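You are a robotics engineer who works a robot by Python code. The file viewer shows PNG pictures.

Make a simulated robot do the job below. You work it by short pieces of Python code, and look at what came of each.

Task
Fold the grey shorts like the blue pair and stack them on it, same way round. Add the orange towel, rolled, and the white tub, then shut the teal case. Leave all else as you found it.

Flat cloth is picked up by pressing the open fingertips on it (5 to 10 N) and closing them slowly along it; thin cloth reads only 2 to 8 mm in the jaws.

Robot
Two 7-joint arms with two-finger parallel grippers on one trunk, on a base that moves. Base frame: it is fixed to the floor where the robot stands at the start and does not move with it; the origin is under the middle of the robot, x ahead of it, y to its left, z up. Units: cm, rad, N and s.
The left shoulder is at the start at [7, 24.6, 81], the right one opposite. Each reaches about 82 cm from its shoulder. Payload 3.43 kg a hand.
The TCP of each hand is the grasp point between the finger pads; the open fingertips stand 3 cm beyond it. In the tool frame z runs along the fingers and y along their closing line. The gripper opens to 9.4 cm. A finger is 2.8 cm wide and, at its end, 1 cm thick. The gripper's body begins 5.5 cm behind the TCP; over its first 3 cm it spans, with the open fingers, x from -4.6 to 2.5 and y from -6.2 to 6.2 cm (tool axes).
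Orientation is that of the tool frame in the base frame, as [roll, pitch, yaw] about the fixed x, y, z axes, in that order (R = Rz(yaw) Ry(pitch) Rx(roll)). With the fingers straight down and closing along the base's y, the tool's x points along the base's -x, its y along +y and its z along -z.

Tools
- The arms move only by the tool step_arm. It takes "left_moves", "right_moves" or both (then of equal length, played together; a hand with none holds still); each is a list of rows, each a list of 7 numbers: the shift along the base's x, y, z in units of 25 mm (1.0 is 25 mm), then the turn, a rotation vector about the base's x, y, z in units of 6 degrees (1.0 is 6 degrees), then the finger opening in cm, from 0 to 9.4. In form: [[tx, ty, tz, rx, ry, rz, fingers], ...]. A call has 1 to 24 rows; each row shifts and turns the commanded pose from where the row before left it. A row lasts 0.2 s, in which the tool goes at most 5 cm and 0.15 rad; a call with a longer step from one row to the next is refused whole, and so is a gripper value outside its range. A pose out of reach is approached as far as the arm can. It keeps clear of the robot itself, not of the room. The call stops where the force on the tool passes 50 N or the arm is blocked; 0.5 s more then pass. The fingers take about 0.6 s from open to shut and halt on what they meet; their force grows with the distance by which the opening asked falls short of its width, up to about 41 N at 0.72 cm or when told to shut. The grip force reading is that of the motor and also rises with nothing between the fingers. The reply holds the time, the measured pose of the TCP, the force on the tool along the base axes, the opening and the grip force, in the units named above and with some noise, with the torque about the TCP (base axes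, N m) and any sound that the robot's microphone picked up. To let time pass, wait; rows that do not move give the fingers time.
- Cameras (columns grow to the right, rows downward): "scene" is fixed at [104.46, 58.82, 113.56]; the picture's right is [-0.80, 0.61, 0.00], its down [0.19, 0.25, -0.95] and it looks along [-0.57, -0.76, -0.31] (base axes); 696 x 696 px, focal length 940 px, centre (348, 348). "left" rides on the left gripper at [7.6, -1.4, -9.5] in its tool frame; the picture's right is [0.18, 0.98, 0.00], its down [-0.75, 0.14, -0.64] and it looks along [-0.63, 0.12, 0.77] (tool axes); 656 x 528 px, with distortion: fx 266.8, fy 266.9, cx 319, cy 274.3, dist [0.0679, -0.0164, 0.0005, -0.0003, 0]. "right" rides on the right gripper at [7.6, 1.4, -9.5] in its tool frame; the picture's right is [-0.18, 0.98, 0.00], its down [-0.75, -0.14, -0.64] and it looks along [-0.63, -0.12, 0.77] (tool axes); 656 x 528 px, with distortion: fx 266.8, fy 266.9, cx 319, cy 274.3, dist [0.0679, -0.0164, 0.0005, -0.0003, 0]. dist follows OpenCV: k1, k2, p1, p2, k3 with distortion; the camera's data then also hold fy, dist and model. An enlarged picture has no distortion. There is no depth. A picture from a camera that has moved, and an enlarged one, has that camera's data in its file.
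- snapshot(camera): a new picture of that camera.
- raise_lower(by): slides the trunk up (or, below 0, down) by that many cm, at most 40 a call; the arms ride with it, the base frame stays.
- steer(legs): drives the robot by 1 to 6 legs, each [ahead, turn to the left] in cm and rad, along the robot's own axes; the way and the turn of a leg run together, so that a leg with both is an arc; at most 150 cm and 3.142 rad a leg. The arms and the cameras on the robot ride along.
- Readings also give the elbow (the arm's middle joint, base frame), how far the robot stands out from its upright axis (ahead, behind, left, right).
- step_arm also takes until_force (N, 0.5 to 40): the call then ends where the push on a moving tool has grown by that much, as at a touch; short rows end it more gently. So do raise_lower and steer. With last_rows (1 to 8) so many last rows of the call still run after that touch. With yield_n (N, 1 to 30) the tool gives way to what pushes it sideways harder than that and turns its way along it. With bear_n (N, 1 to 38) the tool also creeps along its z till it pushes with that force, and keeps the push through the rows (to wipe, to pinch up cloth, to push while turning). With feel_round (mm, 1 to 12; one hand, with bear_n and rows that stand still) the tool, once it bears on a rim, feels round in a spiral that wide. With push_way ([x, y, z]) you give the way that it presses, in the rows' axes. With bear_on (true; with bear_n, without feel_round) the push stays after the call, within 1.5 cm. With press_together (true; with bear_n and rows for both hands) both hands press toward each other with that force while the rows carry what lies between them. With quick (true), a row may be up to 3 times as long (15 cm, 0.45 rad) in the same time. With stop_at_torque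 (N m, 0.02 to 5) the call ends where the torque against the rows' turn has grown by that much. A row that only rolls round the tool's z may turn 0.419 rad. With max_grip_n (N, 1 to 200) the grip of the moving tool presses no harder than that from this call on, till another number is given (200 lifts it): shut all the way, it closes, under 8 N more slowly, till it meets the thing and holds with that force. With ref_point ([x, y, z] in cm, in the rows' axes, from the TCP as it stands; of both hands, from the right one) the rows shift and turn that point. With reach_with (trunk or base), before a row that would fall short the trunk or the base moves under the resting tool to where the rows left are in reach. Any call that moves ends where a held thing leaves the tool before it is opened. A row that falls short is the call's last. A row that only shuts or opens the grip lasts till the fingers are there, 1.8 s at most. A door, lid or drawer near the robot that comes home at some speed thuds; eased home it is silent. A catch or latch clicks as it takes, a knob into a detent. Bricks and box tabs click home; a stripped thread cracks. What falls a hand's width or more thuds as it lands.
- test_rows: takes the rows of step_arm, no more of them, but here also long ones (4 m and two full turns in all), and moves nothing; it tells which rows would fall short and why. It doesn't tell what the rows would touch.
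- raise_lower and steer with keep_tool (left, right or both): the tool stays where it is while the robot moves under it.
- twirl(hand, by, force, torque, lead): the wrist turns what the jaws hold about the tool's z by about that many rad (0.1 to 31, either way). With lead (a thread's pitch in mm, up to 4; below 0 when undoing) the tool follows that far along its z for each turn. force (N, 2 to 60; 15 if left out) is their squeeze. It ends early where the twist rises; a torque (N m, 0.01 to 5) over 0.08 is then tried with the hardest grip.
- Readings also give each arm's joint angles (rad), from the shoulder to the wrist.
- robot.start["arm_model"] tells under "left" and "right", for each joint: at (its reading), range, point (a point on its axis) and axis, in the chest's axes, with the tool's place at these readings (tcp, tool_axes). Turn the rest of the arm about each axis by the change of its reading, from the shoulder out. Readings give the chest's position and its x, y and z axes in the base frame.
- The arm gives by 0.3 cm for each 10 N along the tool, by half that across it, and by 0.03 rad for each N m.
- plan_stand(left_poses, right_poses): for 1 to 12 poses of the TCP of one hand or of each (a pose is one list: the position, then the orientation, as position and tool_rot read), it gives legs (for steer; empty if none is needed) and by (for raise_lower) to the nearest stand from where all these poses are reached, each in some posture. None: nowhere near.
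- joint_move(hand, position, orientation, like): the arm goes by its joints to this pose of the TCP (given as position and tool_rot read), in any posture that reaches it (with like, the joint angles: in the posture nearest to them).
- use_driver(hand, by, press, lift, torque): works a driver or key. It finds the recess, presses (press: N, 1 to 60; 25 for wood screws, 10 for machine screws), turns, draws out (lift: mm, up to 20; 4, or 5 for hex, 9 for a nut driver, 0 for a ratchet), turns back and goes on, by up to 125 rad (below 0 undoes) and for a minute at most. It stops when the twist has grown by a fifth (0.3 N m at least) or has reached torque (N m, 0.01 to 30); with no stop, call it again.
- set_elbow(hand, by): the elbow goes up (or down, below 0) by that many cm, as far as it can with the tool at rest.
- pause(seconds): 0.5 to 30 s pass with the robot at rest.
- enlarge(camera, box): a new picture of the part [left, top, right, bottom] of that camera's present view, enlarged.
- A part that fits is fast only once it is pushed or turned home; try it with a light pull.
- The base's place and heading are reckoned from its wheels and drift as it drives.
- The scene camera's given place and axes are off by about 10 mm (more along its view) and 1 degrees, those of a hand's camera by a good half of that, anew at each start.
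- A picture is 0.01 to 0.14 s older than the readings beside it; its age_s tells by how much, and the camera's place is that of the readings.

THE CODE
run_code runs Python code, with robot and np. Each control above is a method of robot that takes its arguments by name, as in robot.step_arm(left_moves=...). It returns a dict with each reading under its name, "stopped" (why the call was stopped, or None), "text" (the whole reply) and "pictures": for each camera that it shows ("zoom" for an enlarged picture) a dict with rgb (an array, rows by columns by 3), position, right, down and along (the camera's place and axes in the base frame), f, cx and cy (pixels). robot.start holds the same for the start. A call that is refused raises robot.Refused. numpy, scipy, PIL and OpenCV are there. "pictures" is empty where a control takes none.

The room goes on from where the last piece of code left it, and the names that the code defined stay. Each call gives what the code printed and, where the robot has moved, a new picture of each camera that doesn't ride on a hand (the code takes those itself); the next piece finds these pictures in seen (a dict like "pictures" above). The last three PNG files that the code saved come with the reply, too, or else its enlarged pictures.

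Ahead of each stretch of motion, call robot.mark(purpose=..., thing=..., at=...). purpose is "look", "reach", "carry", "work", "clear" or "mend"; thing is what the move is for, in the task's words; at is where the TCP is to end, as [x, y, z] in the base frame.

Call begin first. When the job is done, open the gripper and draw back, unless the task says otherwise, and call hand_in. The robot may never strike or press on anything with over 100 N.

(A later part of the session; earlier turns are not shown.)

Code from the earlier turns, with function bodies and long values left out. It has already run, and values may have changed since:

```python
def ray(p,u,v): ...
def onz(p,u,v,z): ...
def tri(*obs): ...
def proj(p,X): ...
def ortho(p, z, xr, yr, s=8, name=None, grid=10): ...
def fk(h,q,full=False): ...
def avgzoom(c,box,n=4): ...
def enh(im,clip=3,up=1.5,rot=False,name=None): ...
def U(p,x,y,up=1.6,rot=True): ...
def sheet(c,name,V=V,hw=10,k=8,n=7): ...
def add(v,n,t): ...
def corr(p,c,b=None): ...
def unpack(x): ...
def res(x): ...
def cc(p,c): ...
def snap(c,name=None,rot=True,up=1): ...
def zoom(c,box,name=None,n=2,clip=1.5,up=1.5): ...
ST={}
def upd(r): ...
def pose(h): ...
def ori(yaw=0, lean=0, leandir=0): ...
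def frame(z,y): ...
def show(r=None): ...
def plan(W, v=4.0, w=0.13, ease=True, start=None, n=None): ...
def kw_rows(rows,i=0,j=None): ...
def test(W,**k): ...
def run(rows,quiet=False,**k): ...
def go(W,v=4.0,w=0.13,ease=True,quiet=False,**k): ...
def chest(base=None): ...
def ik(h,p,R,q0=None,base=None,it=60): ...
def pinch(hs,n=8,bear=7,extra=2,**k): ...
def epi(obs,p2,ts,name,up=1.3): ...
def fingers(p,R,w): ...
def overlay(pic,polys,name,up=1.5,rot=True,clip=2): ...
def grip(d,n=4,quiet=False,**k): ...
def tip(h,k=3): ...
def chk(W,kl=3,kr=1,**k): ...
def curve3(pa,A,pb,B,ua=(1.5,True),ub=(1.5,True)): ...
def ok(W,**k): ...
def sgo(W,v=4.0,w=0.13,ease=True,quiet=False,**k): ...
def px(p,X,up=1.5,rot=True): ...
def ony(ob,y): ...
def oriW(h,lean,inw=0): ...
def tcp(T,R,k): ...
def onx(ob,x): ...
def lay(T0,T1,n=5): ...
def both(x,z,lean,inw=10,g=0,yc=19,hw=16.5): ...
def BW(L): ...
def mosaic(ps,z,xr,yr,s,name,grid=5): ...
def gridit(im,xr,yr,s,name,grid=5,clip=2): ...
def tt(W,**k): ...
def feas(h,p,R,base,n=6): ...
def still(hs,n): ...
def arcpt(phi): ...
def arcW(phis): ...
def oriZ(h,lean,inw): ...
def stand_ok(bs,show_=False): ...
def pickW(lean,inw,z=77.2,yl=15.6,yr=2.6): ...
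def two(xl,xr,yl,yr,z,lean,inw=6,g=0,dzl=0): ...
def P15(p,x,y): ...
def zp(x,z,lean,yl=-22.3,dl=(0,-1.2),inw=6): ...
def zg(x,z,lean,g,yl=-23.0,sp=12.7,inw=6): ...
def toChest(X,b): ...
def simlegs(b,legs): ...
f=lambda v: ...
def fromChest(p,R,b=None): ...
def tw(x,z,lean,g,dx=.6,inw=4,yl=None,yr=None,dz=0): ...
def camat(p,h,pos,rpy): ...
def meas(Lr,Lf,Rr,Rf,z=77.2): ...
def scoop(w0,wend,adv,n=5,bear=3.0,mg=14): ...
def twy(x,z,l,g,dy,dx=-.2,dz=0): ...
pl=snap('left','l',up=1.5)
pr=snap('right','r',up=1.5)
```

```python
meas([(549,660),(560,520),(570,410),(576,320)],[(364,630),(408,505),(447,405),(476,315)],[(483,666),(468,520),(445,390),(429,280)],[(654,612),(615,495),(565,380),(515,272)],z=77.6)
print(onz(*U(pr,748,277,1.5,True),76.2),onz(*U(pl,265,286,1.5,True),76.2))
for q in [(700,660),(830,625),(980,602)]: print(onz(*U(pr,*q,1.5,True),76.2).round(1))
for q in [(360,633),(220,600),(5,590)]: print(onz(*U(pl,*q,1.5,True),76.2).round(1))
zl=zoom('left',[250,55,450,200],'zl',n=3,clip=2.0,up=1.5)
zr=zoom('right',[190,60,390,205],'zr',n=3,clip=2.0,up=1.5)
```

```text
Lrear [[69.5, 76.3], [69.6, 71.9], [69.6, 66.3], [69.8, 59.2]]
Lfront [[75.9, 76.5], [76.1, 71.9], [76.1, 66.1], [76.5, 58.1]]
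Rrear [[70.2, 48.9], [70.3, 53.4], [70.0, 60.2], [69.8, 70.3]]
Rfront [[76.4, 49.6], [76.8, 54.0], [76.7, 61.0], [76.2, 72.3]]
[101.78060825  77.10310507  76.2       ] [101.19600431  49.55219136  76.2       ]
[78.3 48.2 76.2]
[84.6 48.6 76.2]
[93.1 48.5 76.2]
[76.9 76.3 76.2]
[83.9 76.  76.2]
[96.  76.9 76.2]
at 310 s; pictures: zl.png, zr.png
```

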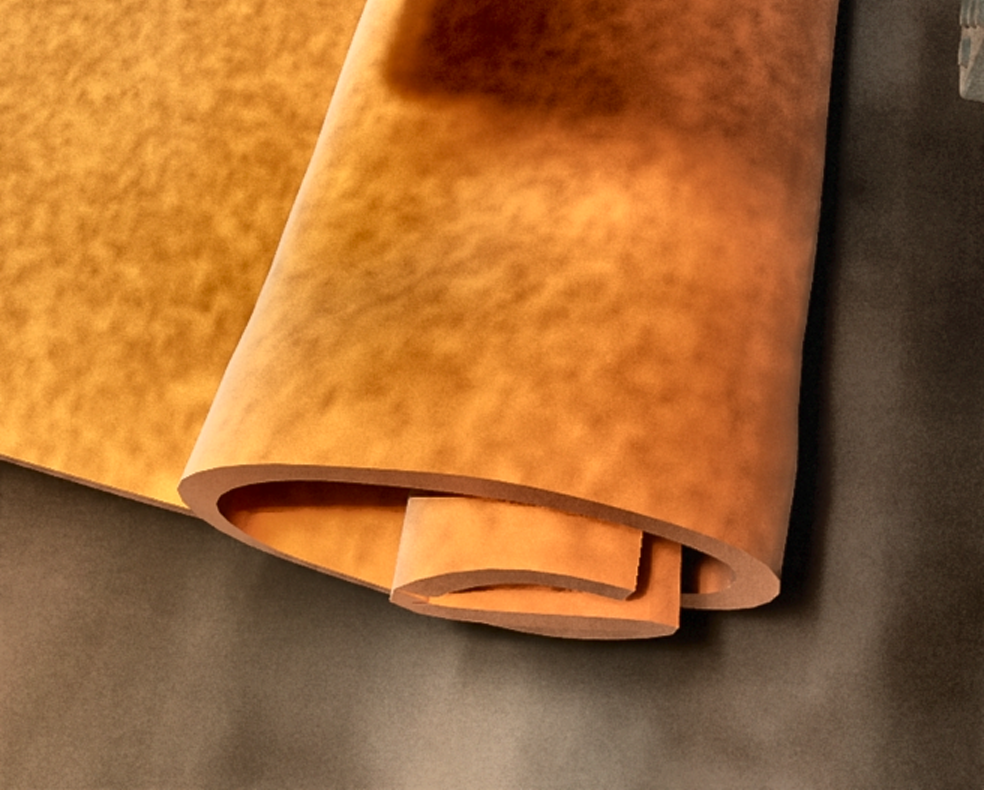

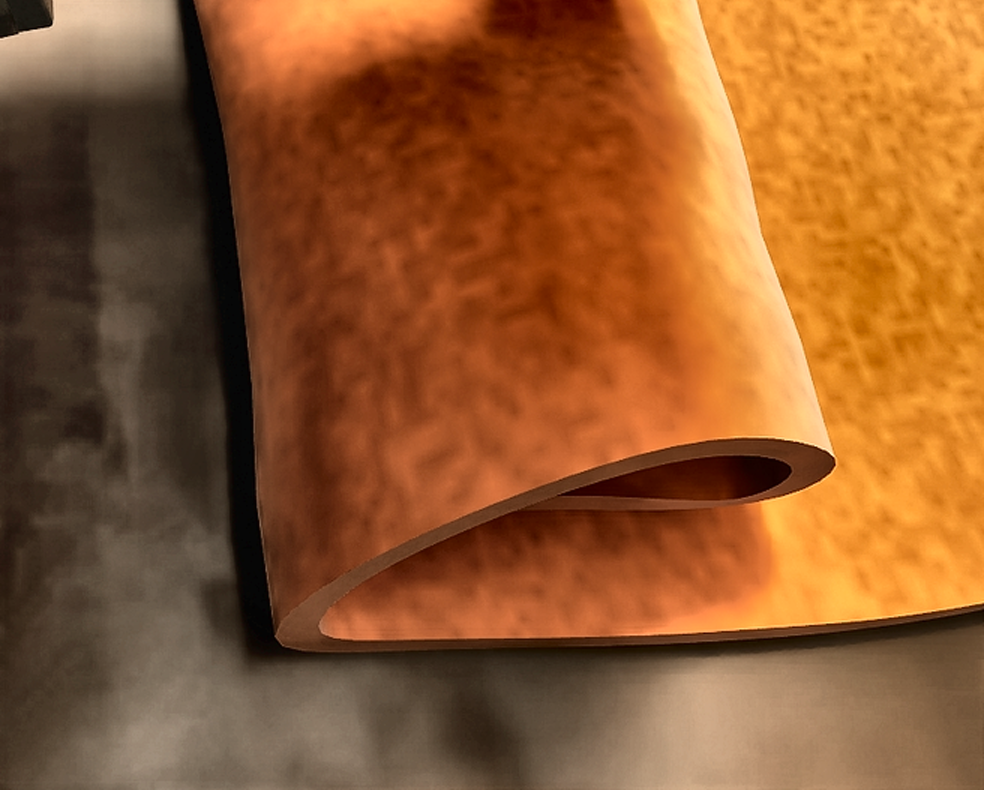

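```python
YL,YR=70.7,54.7
robot.mark(purpose='reach',thing='orange towel',at=[70,54.7,80])
r=sgo(BW([twy(70.9,79.0,17,5.2,0,dx=-.5),twy(71.1,77.45,20,4.7,0,dx=-.5)]),v=2,w=.12,quiet=True)
print(tip('left').round(2),tip('right').round(2),ST['left_ft_force'],ST['right_ft_force'])
robot.mark(purpose='work',thing='orange towel',at=[78,54.5,81])
r=scoop(4.7,2.3,1.2,n=4)
print(tip('left').round(2),tip('right').round(2))
W=BW([twy(68.6,78.3,11,0,0,dx=-.4),twy(67.4,79.7,-5,0,0,dx=-.3),twy(68.8,81.4,-30,0,-.1),twy(72.5,81.4,-49,0,-.2),twy(75.6,79.5,-53,0,-.2)])
r=sgo(W,v=2.4,w=.14)
YL-=.2;YR-=.2
pl=snap('left','l',up=1.5); pr=snap('right','r',up=1.5)
```

```text
[70.59 70.7  77.41] [71.05 54.8  77.48] [-1.2, -1.4, 1.6] [-0.3, 1.4, -0.6]
t=316.1 stop=None base=[35.01, 56.59, 0.028] chest z=116.91
 left: p=[70.67, 70.92, 80.45] rot=[2.787, 0.068, 1.545] F=[-1.1, -1.9, 3.3] w=1.02 gf=14.8 q=[2.0, 0.37, 0.466, 2.321, -2.278, -0.869, 0.956] el=[67.4, 91.0, 125.9]
 right: p=[71.29, 54.66, 80.06] rot=[-2.784, 0.065, -1.546] F=[-1.6, 1.0, 3.8] w=0.59 gf=21.3 q=[1.395, 0.431, 1.105, 2.11, -1.96, -1.487, 0.799] el=[69.8, 22.8, 110.8]
 >> left joints allow a turn about the tool's z of: [4.887, -2.618]
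 >> right joints allow a turn about the tool's z of: [3.316, -4.189]
[71.71 70.7  77.64] [72.34 54.87 77.26]
t=319.1 stop=None base=[35.01, 56.59, 0.028] chest z=116.85
 left: p=[77.81, 70.71, 81.32] rot=[-2.21, 0.045, 1.632] F=[1.3, 0.5, 0.7] w=0.76 gf=18.3 q=[1.553, 0.162, 0.668, 1.011, 0.204, -1.988, -0.48] el=[70.3, 84.7, 114.0]
 right: p=[78.08, 54.26, 81.12] rot=[2.21, 0.038, -1.623] F=[-0.1, 0.0, 2.8] w=0.56 gf=11.0 q=[1.258, 0.063, 1.257, 0.787, -0.098, -2.215, -0.047] el=[70.2, 33.5, 107.1]
 >> left joints allow a turn about the tool's z of: [3.316, -3.84]
 >> right joints allow a turn about the tool's z of: [3.491, -3.491]
at 319 s; pictures: scene, l.png, r.png
```

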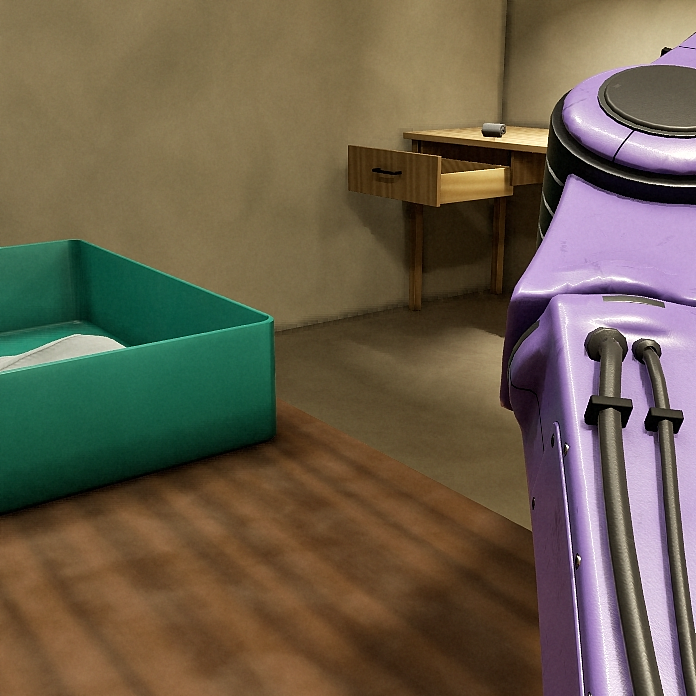

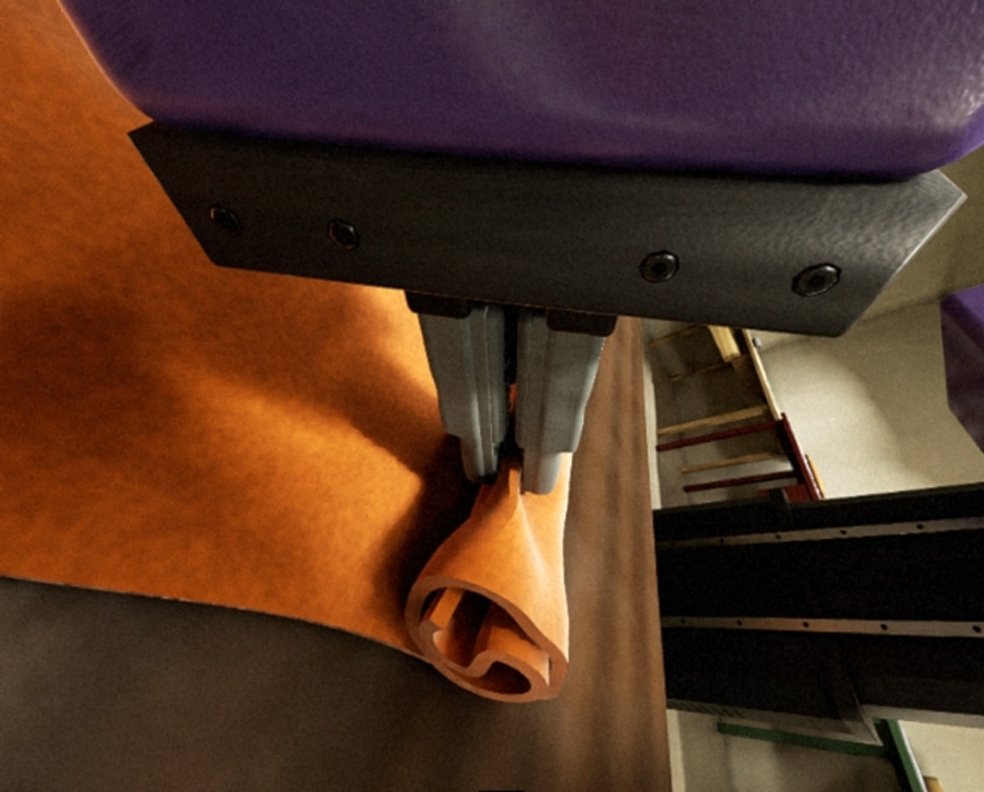

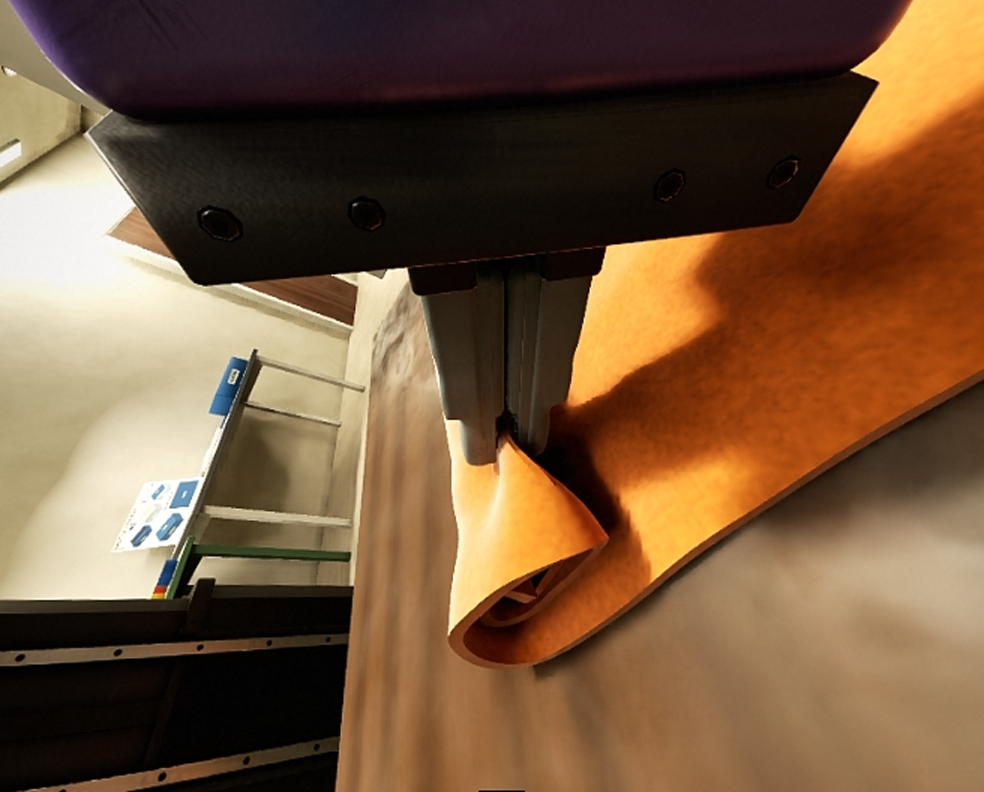

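```python
for q in [(535,663),(640,600),(700,548),(830,470),(980,378)]: print('R',onz(*U(pr,*q,1.5,True),76.1).round(1))
for q in [(425,658),(320,625),(150,598),(5,578)]: print('L',onz(*U(pl,*q,1.5,True),76.1).round(1))
mosaic([pl],76.2,(60,100),(44,88),16,'ml',grid=5)
mosaic([pr],76.2,(60,100),(44,88),16,'mr',grid=5)
zl=zoom('left',[230,45,430,240],'zl',n=3,clip=2.0,up=1.5)
```

```text
R [71.2 48.3 76.1]
R [76.2 48.6 76.1]
R [78.6 49.  76.1]
R [82.2 49.3 76.1]
R [85.1 49.5 76.1]
L [73.5 76.2 76.1]
L [77.3 76.5 76.1]
L [81.1 77.1 76.1]
L [83.1 77.5 76.1]
at 319 s; pictures: ml.png, mr.png, zl.png
```

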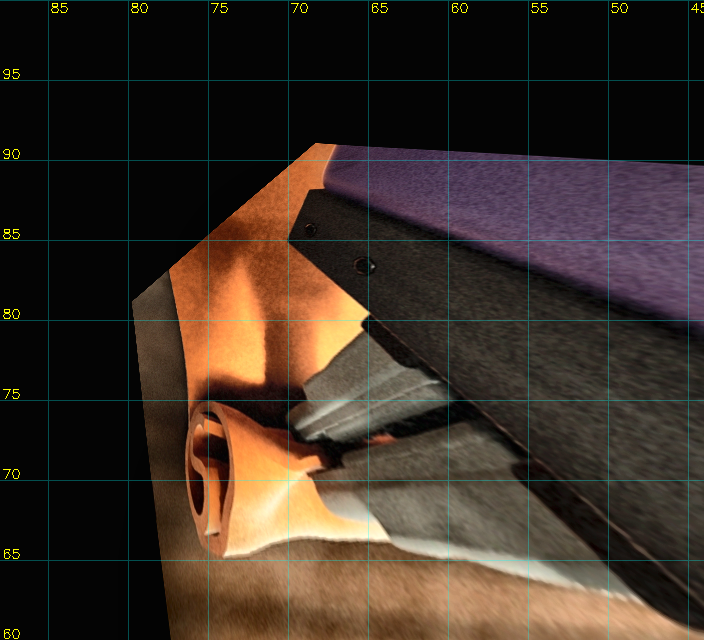

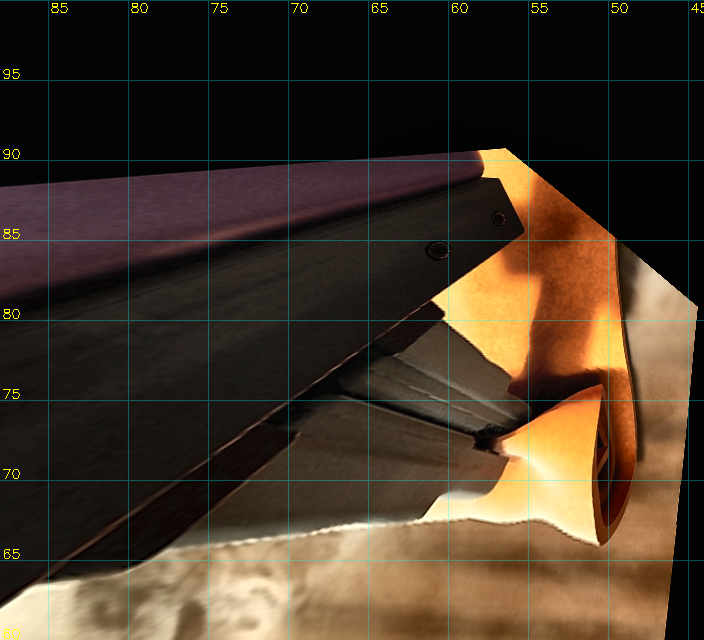

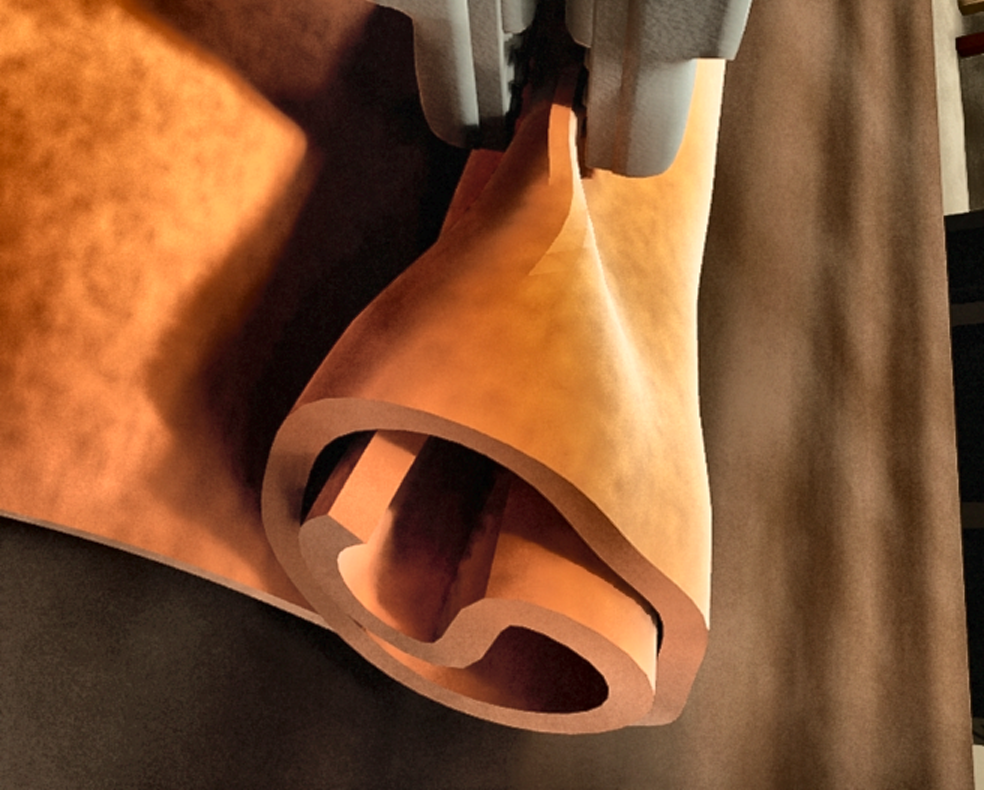

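```python
pts=[(690,660),(678,600),(620,552),(575,490),(510,445),(430,418),(345,412),(295,450),(280,510),(300,575),(350,625),(420,678),(500,712),(570,723),(620,710),(632,680),(600,640),(530,610),(485,618),(462,650),(430,655),(375,630),(330,585),(320,545),(345,530)]
for yy in [75.6,76.2]:
    P=np.array([ony(U(zl,x,y,1.5,True),yy) for x,y in pts])[:,[0,2]]
    print(yy,P.round(1).tolist(),np.linalg.norm(np.diff(P,axis=0),axis=1).cumsum().round(1))
zr=zoom('right',[200,60,400,255],'zr',n=3,clip=2.5,up=1.5)
```

```text
75.6 [[70.3, 79.0], [72.6, 80.2], [74.1, 80.5], [75.6, 81.0], [76.6, 81.1], [77.2, 80.7], [77.4, 79.9], [76.6, 78.6], [75.2, 76.9], [72.9, 74.9], [70.7, 73.8], [67.8, 72.6], [65.9, 72.8], [65.7, 74.1], [67.1, 76.0], [69.0, 77.4], [70.9, 78.1], [72.0, 77.9], [71.5, 76.8], [69.8, 75.1], [69.4, 74.2], [70.5, 74.1], [72.6, 75.1], [74.1, 76.4], [74.6, 77.3]] [ 2.6  4.1  5.7  6.7  7.4  8.2  9.7 12.  14.9 17.4 20.5 22.4 23.7 26.1
 28.4 30.4 31.5 32.7 35.1 36.1 37.3 39.5 41.5 42.5]
76.2 [[73.2, 80.8], [75.0, 81.7], [76.1, 81.9], [77.4, 82.4], [78.1, 82.4], [78.6, 82.1], [78.7, 81.5], [78.2, 80.4], [77.0, 79.1], [75.2, 77.5], [73.5, 76.6], [71.2, 75.7], [69.7, 75.8], [69.5, 76.8], [70.6, 78.3], [72.2, 79.5], [73.6, 80.0], [74.5, 79.8], [74.1, 79.0], [72.8, 77.7], [72.4, 76.9], [73.3, 76.9], [74.9, 77.7], [76.1, 78.7], [76.5, 79.4]] [ 2.1  3.2  4.5  5.3  5.8  6.5  7.6  9.5 11.8 13.8 16.2 17.8 18.8 20.7
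 22.6 24.1 25.  25.9 27.8 28.6 29.6 31.3 32.9 33.7]
at 319 s; pictures: zr.png
```

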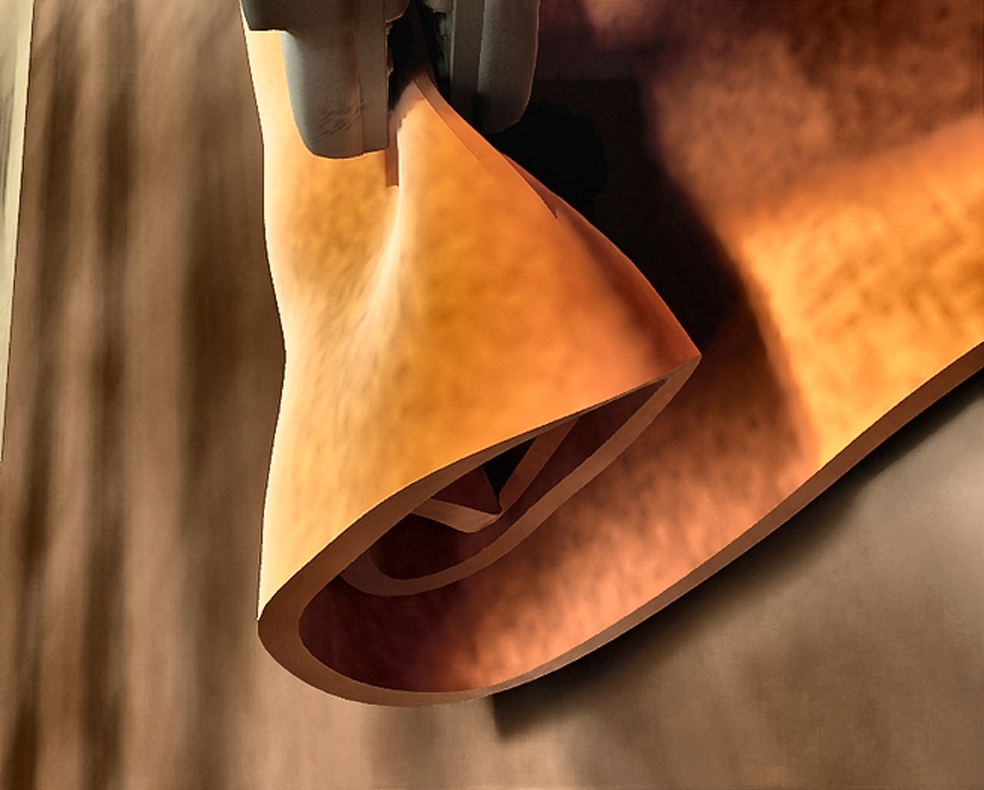

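```python
robot.mark(purpose='mend',thing='orange towel',at=[89.5,55.6,85])
r=grip({'left':2.6,'right':2.6},3,quiet=True,max_grip_n=200)
YL,YR=71.4,55.8
r=sgo(BW([twy(77.5,81.0,-44,3.4,-.7),twy(83,82.5,-22,4.5,-.4),twy(89.5,82.0,0,5.2,0)]),v=3.2,w=.14)
pl=snap('left','l',up=1.5); pr=snap('right','r',up=1.5)
mosaic([pl,pr],76.2,(62,104),(44,84),18,'ml',grid=2)
```

```text
t=322.4 stop=None base=[35.01, 56.59, 0.028] chest z=116.89
 left: p=[89.32, 71.64, 85.0] rot=[-3.135, 0.066, 1.573] F=[-1.4, -0.6, 0.4] w=5.12 gf=0.0 q=[1.948, 0.298, 0.607, 1.478, -0.658, -0.937, -0.634] el=[68.5, 88.6, 125.0]
 right: p=[89.45, 55.53, 85.02] rot=[-3.138, 0.073, -1.569] F=[-0.6, -0.2, 0.2] w=5.12 gf=0.2 q=[1.494, 0.272, 1.299, 1.309, -1.126, -1.424, -0.105] el=[71.5, 27.5, 113.9]
 >> left joints allow a turn about the tool's z of: [2.618, -4.189]
 >> right joints allow a turn about the tool's z of: [3.84, -2.967]
at 322 s; pictures: scene, l.png, r.png, ml.png
```

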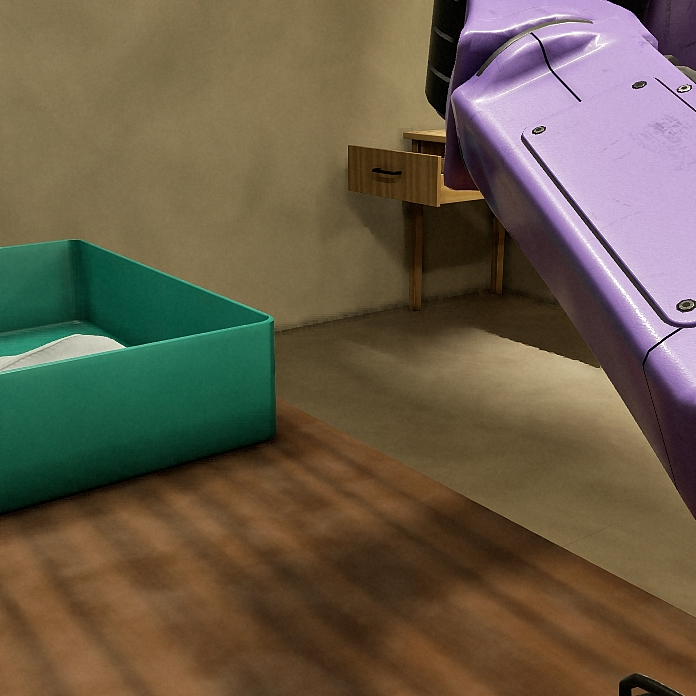

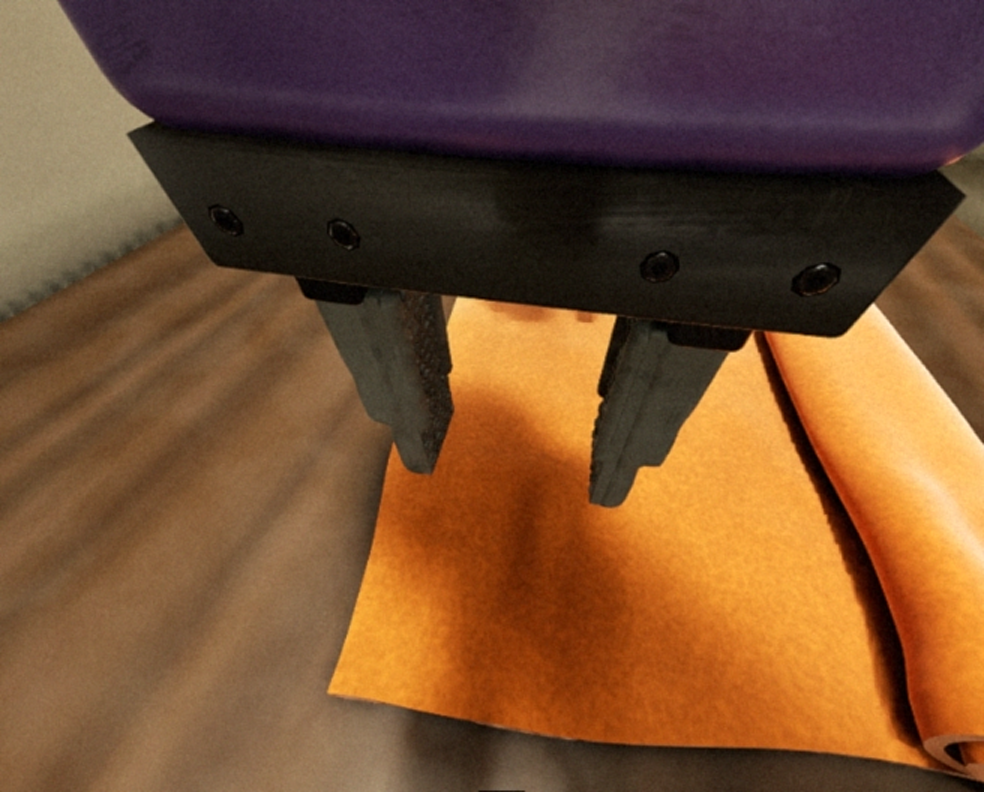

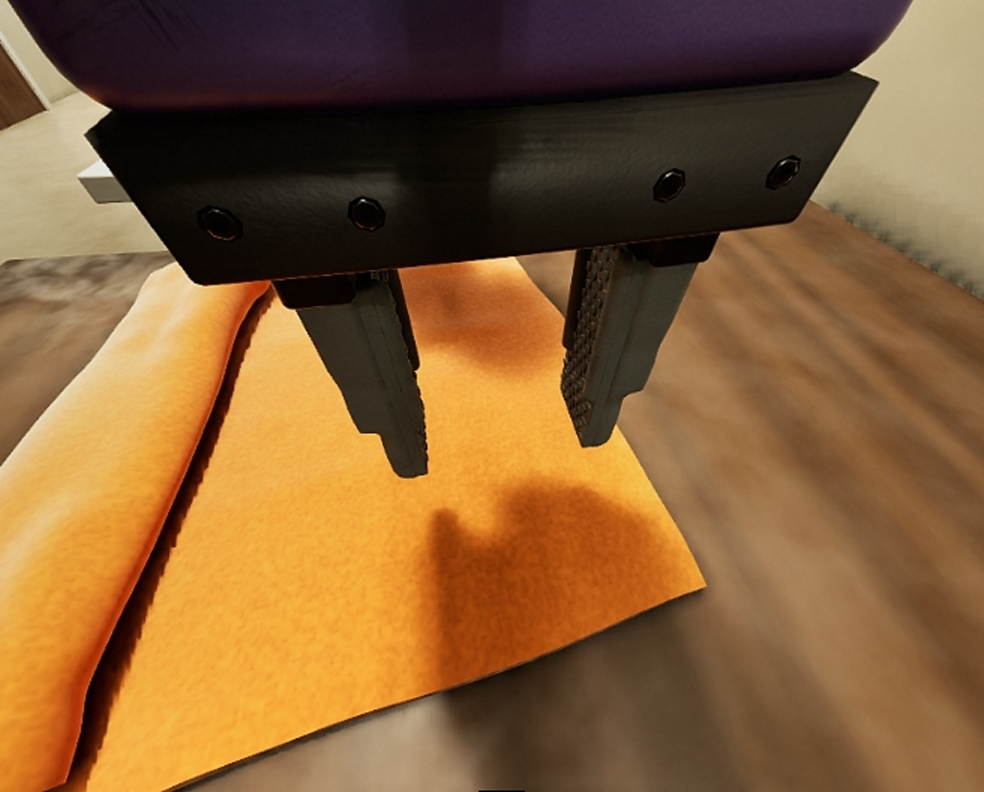

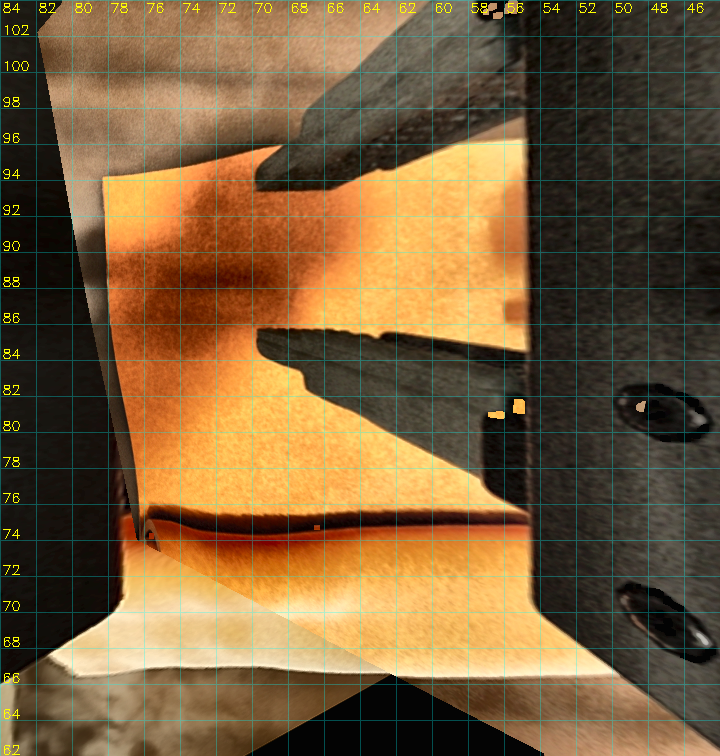

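```python
for q in [(328,693),(365,570),(392,450),(456,300)]: print('L',onz(*U(pl,*q,1.5,True),76.2).round(1))
for q in [(706,586),(660,500),(618,428),(560,318),(518,262)]: print('R',onz(*U(pr,*q,1.5,True),76.2).round(1))
YL,YR=72.2,56.6
W=BW([twy(91.5,77,0,0,0),twy(93,95,20,0,0),twy(101,112,50,0,0),twy(111,121,72,0,0),twy(95,103,45,0,0),twy(69,79.5,5,0,0)])
print(tt(W))
```

```text
L [94.1 78.3 76.2]
L [94.6 74.5 76.2]
L [95.8 68.8 76.2]
L [96.2 55.4 76.2]
R [96.7 50.9 76.2]
R [96.6 54.5 76.2]
R [96.3 58.7 76.2]
R [96.  68.6 76.2]
R [94.7 76.6 76.2]
every row is in reach
at 322 s; pictures: scene
```

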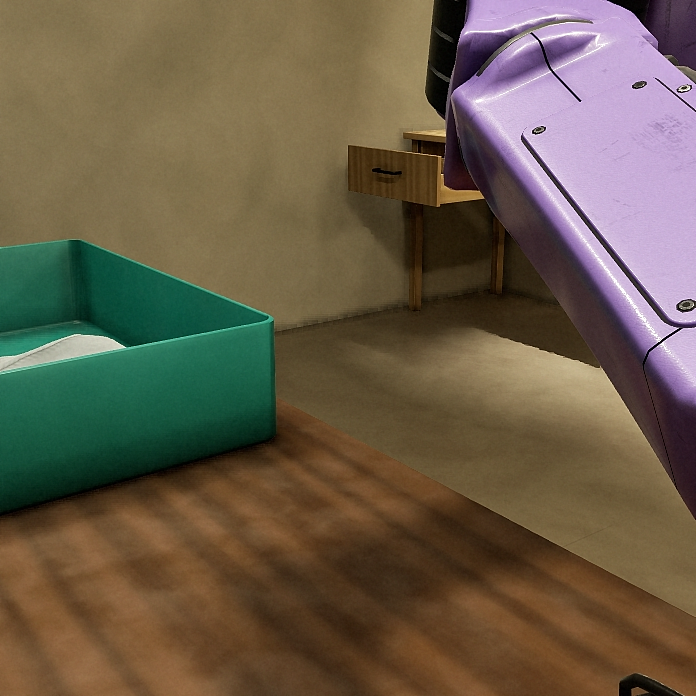

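```python
YL,YR=72.3,56.7
robot.mark(purpose='reach',thing='orange towel',at=[91.8,56.5,79.4])
r=sgo(BW([twy(91.6,78.6,0,5.0,0,dx=-1.2),twy(91.85,76.6,0,5.0,0,dx=-1.35)]),v=2.2,w=.12,quiet=True)
rows={h:np.array([[0,0,0,0,0,0,g] for g in [5]*4+[4.3,3.6,2.9,2.2,1.4,0,0]]) for h in ['left','right']}
r=run(rows,bear_n=6)
print(tip('left').round(2),tip('right').round(2))
pl=snap('left','l',up=1.5); pr=snap('right','r',up=1.5)
```

```text
t=328.3 stop=None base=[35.01, 56.59, 0.028] chest z=116.97
 left: p=[90.44, 72.47, 79.45] rot=[3.136, 0.07, 1.571] F=[-1.6, -2.8, 5.2] w=0.46 gf=40.5 q=[1.792, 0.262, 0.593, 1.333, -0.688, -0.862, -0.71] el=[69.7, 87.7, 120.8]
 right: p=[91.83, 56.61, 79.42] rot=[-3.136, 0.07, -1.567] F=[0.1, -0.3, 6.4] w=0.49 gf=26.5 q=[1.363, 0.127, 1.297, 1.016, -1.168, -1.36, -0.262] el=[71.1, 31.7, 110.2]
 >> left joints allow a turn about the tool's z of: [2.618, -4.538]
 >> right joints allow a turn about the tool's z of: [3.84, -2.793]
[90.46 72.26 76.46] [91.85 56.82 76.43]
at 328 s; pictures: scene, l.png, r.png
```

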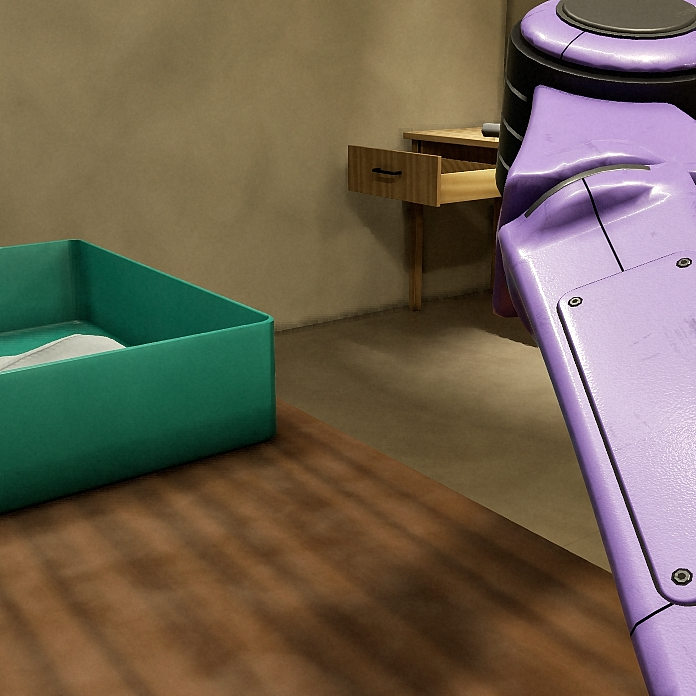

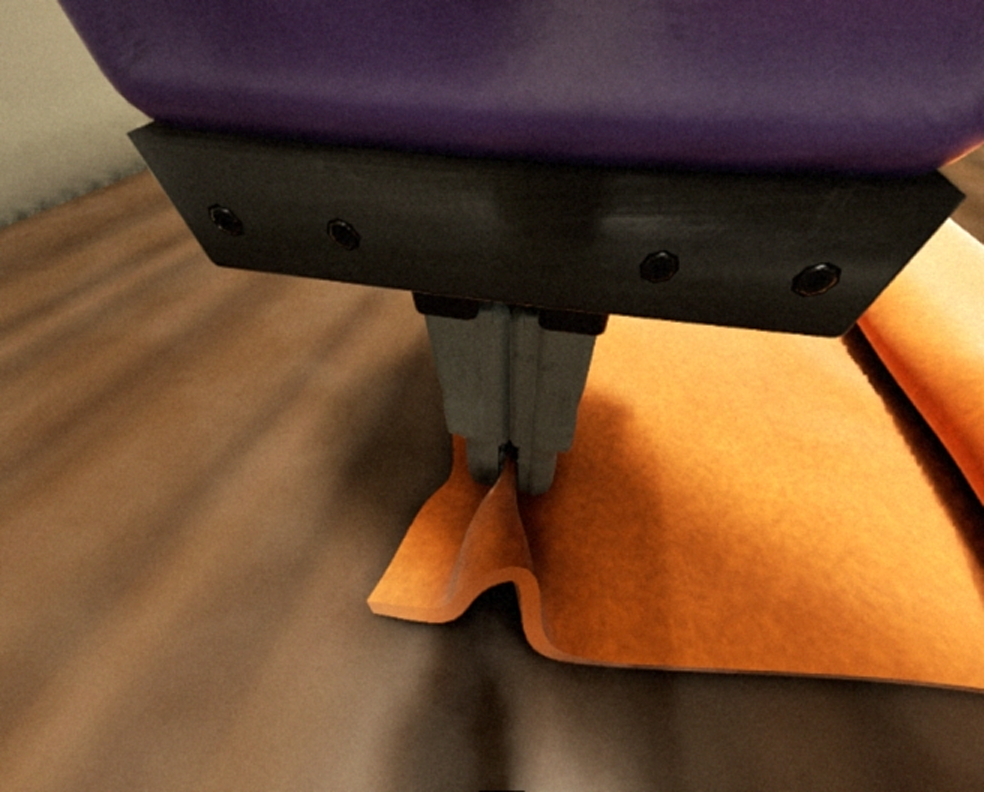

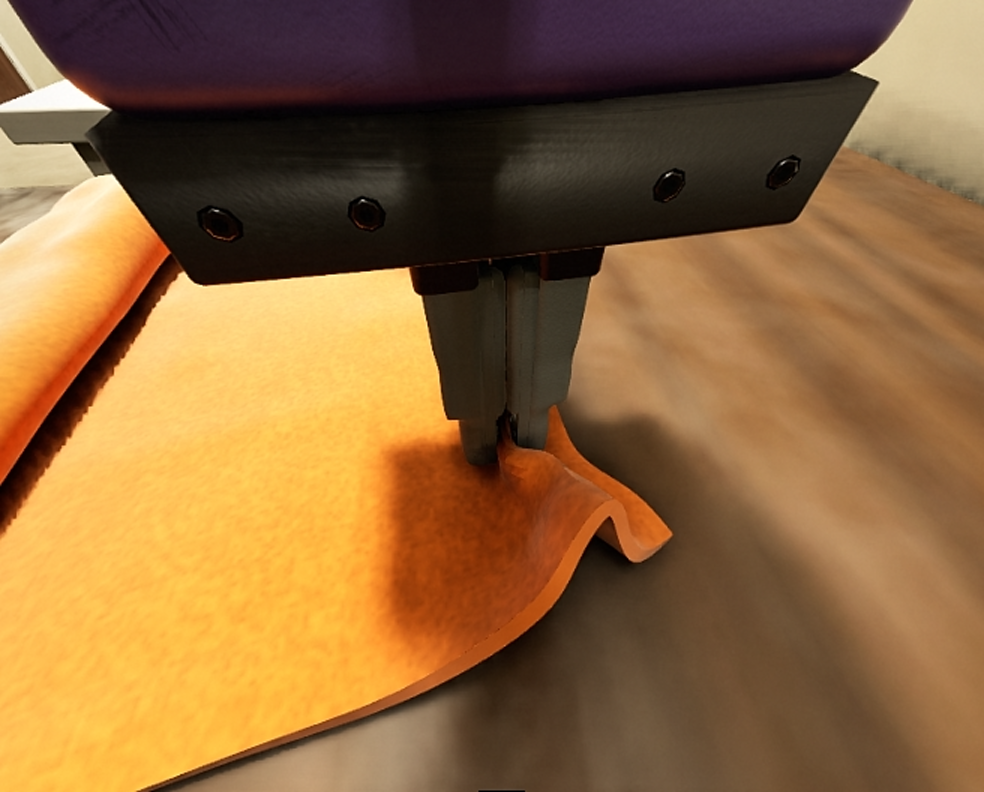

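```python
robot.mark(purpose='work',thing='orange towel',at=[108,56.5,122])
W=BW([twy(91.5,84,6,0,0,dx=-1.0),twy(92,98,24,0,0,dx=-.5),twy(99,114,48,0,0,dx=0),twy(110.5,122,70,0,0,dx=0)])
r=sgo(W,v=3.2,w=.12)
pl=snap('left','l',up=1.5); pr=snap('right','r',up=1.5)
```

```text
t=332.5 stop=None base=[35.01, 56.59, 0.028] chest z=116.88
 left: p=[107.69, 72.5, 122.73] rot=[1.923, 0.025, 1.503] F=[-4.2, -3.3, 2.4] w=0.46 gf=41.6 q=[2.567, 0.115, 0.356, 1.468, -1.929, -0.293, 0.321] el=[59.5, 83.79, 139.6]
 right: p=[107.67, 56.45, 122.85] rot=[-1.93, 0.028, -1.506] F=[-0.2, 6.1, -1.9] w=0.49 gf=26.2 q=[1.963, 0.243, 1.375, 1.255, -1.976, -1.164, 0.058] el=[69.7, 28.4, 127.4]
 >> left joints allow a turn about the tool's z of: [4.363, -3.142]
 >> right joints allow a turn about the tool's z of: [3.491, -3.142]
at 334 s; pictures: scene, l.png, r.png
```

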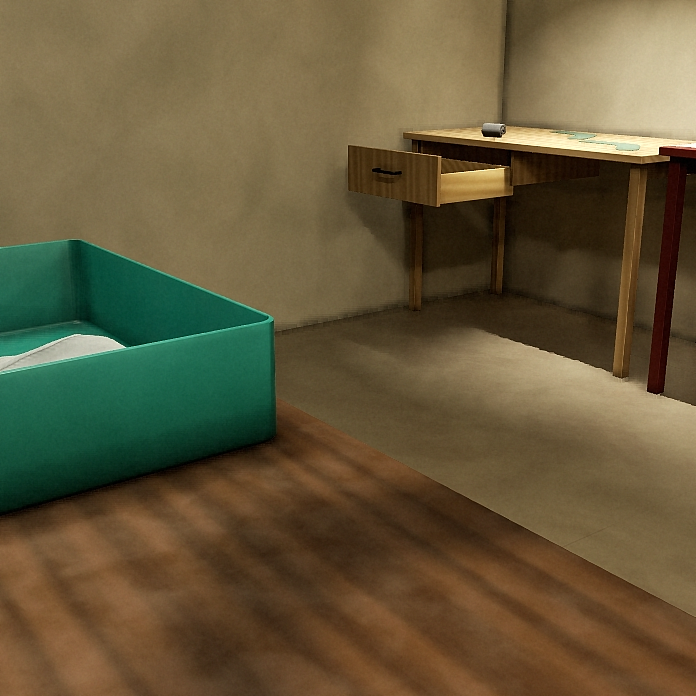

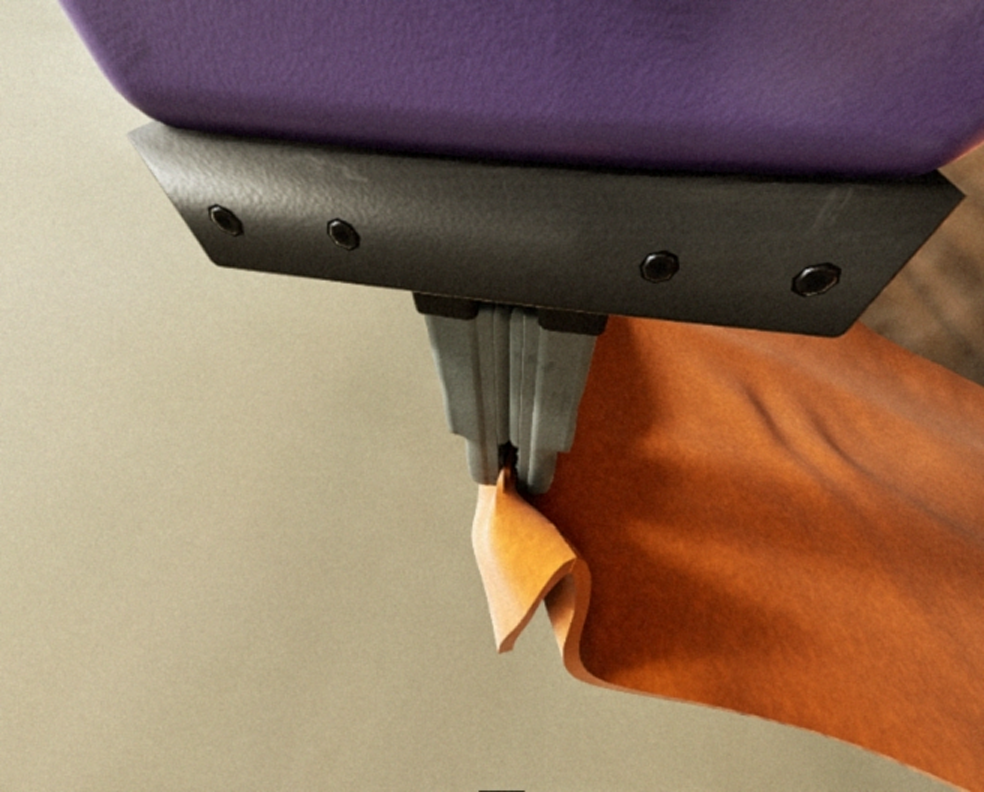

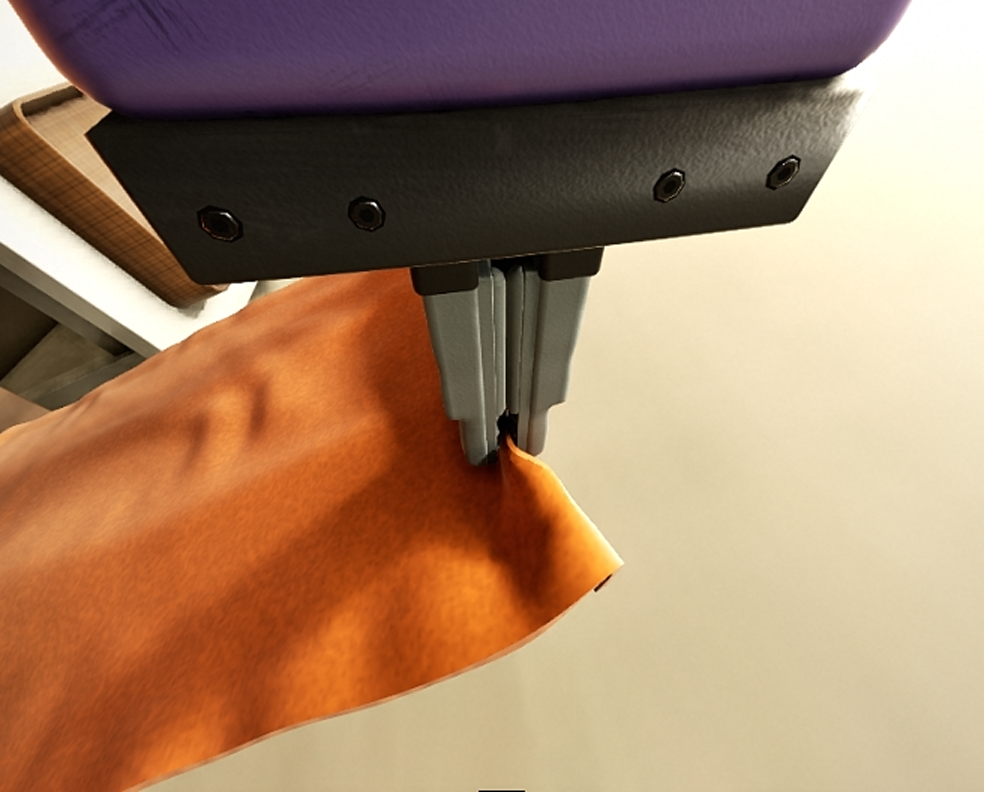

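```python
YL,YR=72.05,56.9
robot.mark(purpose='work',thing='orange towel',at=[66.3,56.7,82.3])
W=BW([twy(107,117.3,62,0,0,dx=0),twy(95,105.3,45,0,0,dx=0),twy(80,91.2,22,0,0,dx=0),twy(69.8,81.9,6,0,0,dx=0),twy(66.3,79.4,0,0,0,dx=0)])
r=sgo(W,v=3.2,w=.12)
pl=snap('left','l',up=1.5); pr=snap('right','r',up=1.5)
```

```text
t=338.6 stop=None base=[35.01, 56.59, 0.028] chest z=116.92
 left: p=[66.39, 72.3, 82.46] rot=[3.136, 0.065, 1.572] F=[0.1, -1.4, 0.2] w=0.46 gf=40.7 q=[2.293, 0.035, 0.295, 2.339, -1.709, -0.211, 0.393] el=[65.2, 81.8, 133.9]
 right: p=[66.33, 56.72, 82.37] rot=[-3.135, 0.066, -1.572] F=[0.2, 0.1, -0.2] w=0.46 gf=25.6 q=[1.553, 0.344, 1.1, 2.089, -1.497, -1.306, 0.634] el=[71.1, 25.2, 115.1]
 >> left joints allow a turn about the tool's z of: [4.538, -2.618]
 >> right joints allow a turn about the tool's z of: [2.443, -3.491]
at 339 s; pictures: scene, l.png, r.png
```

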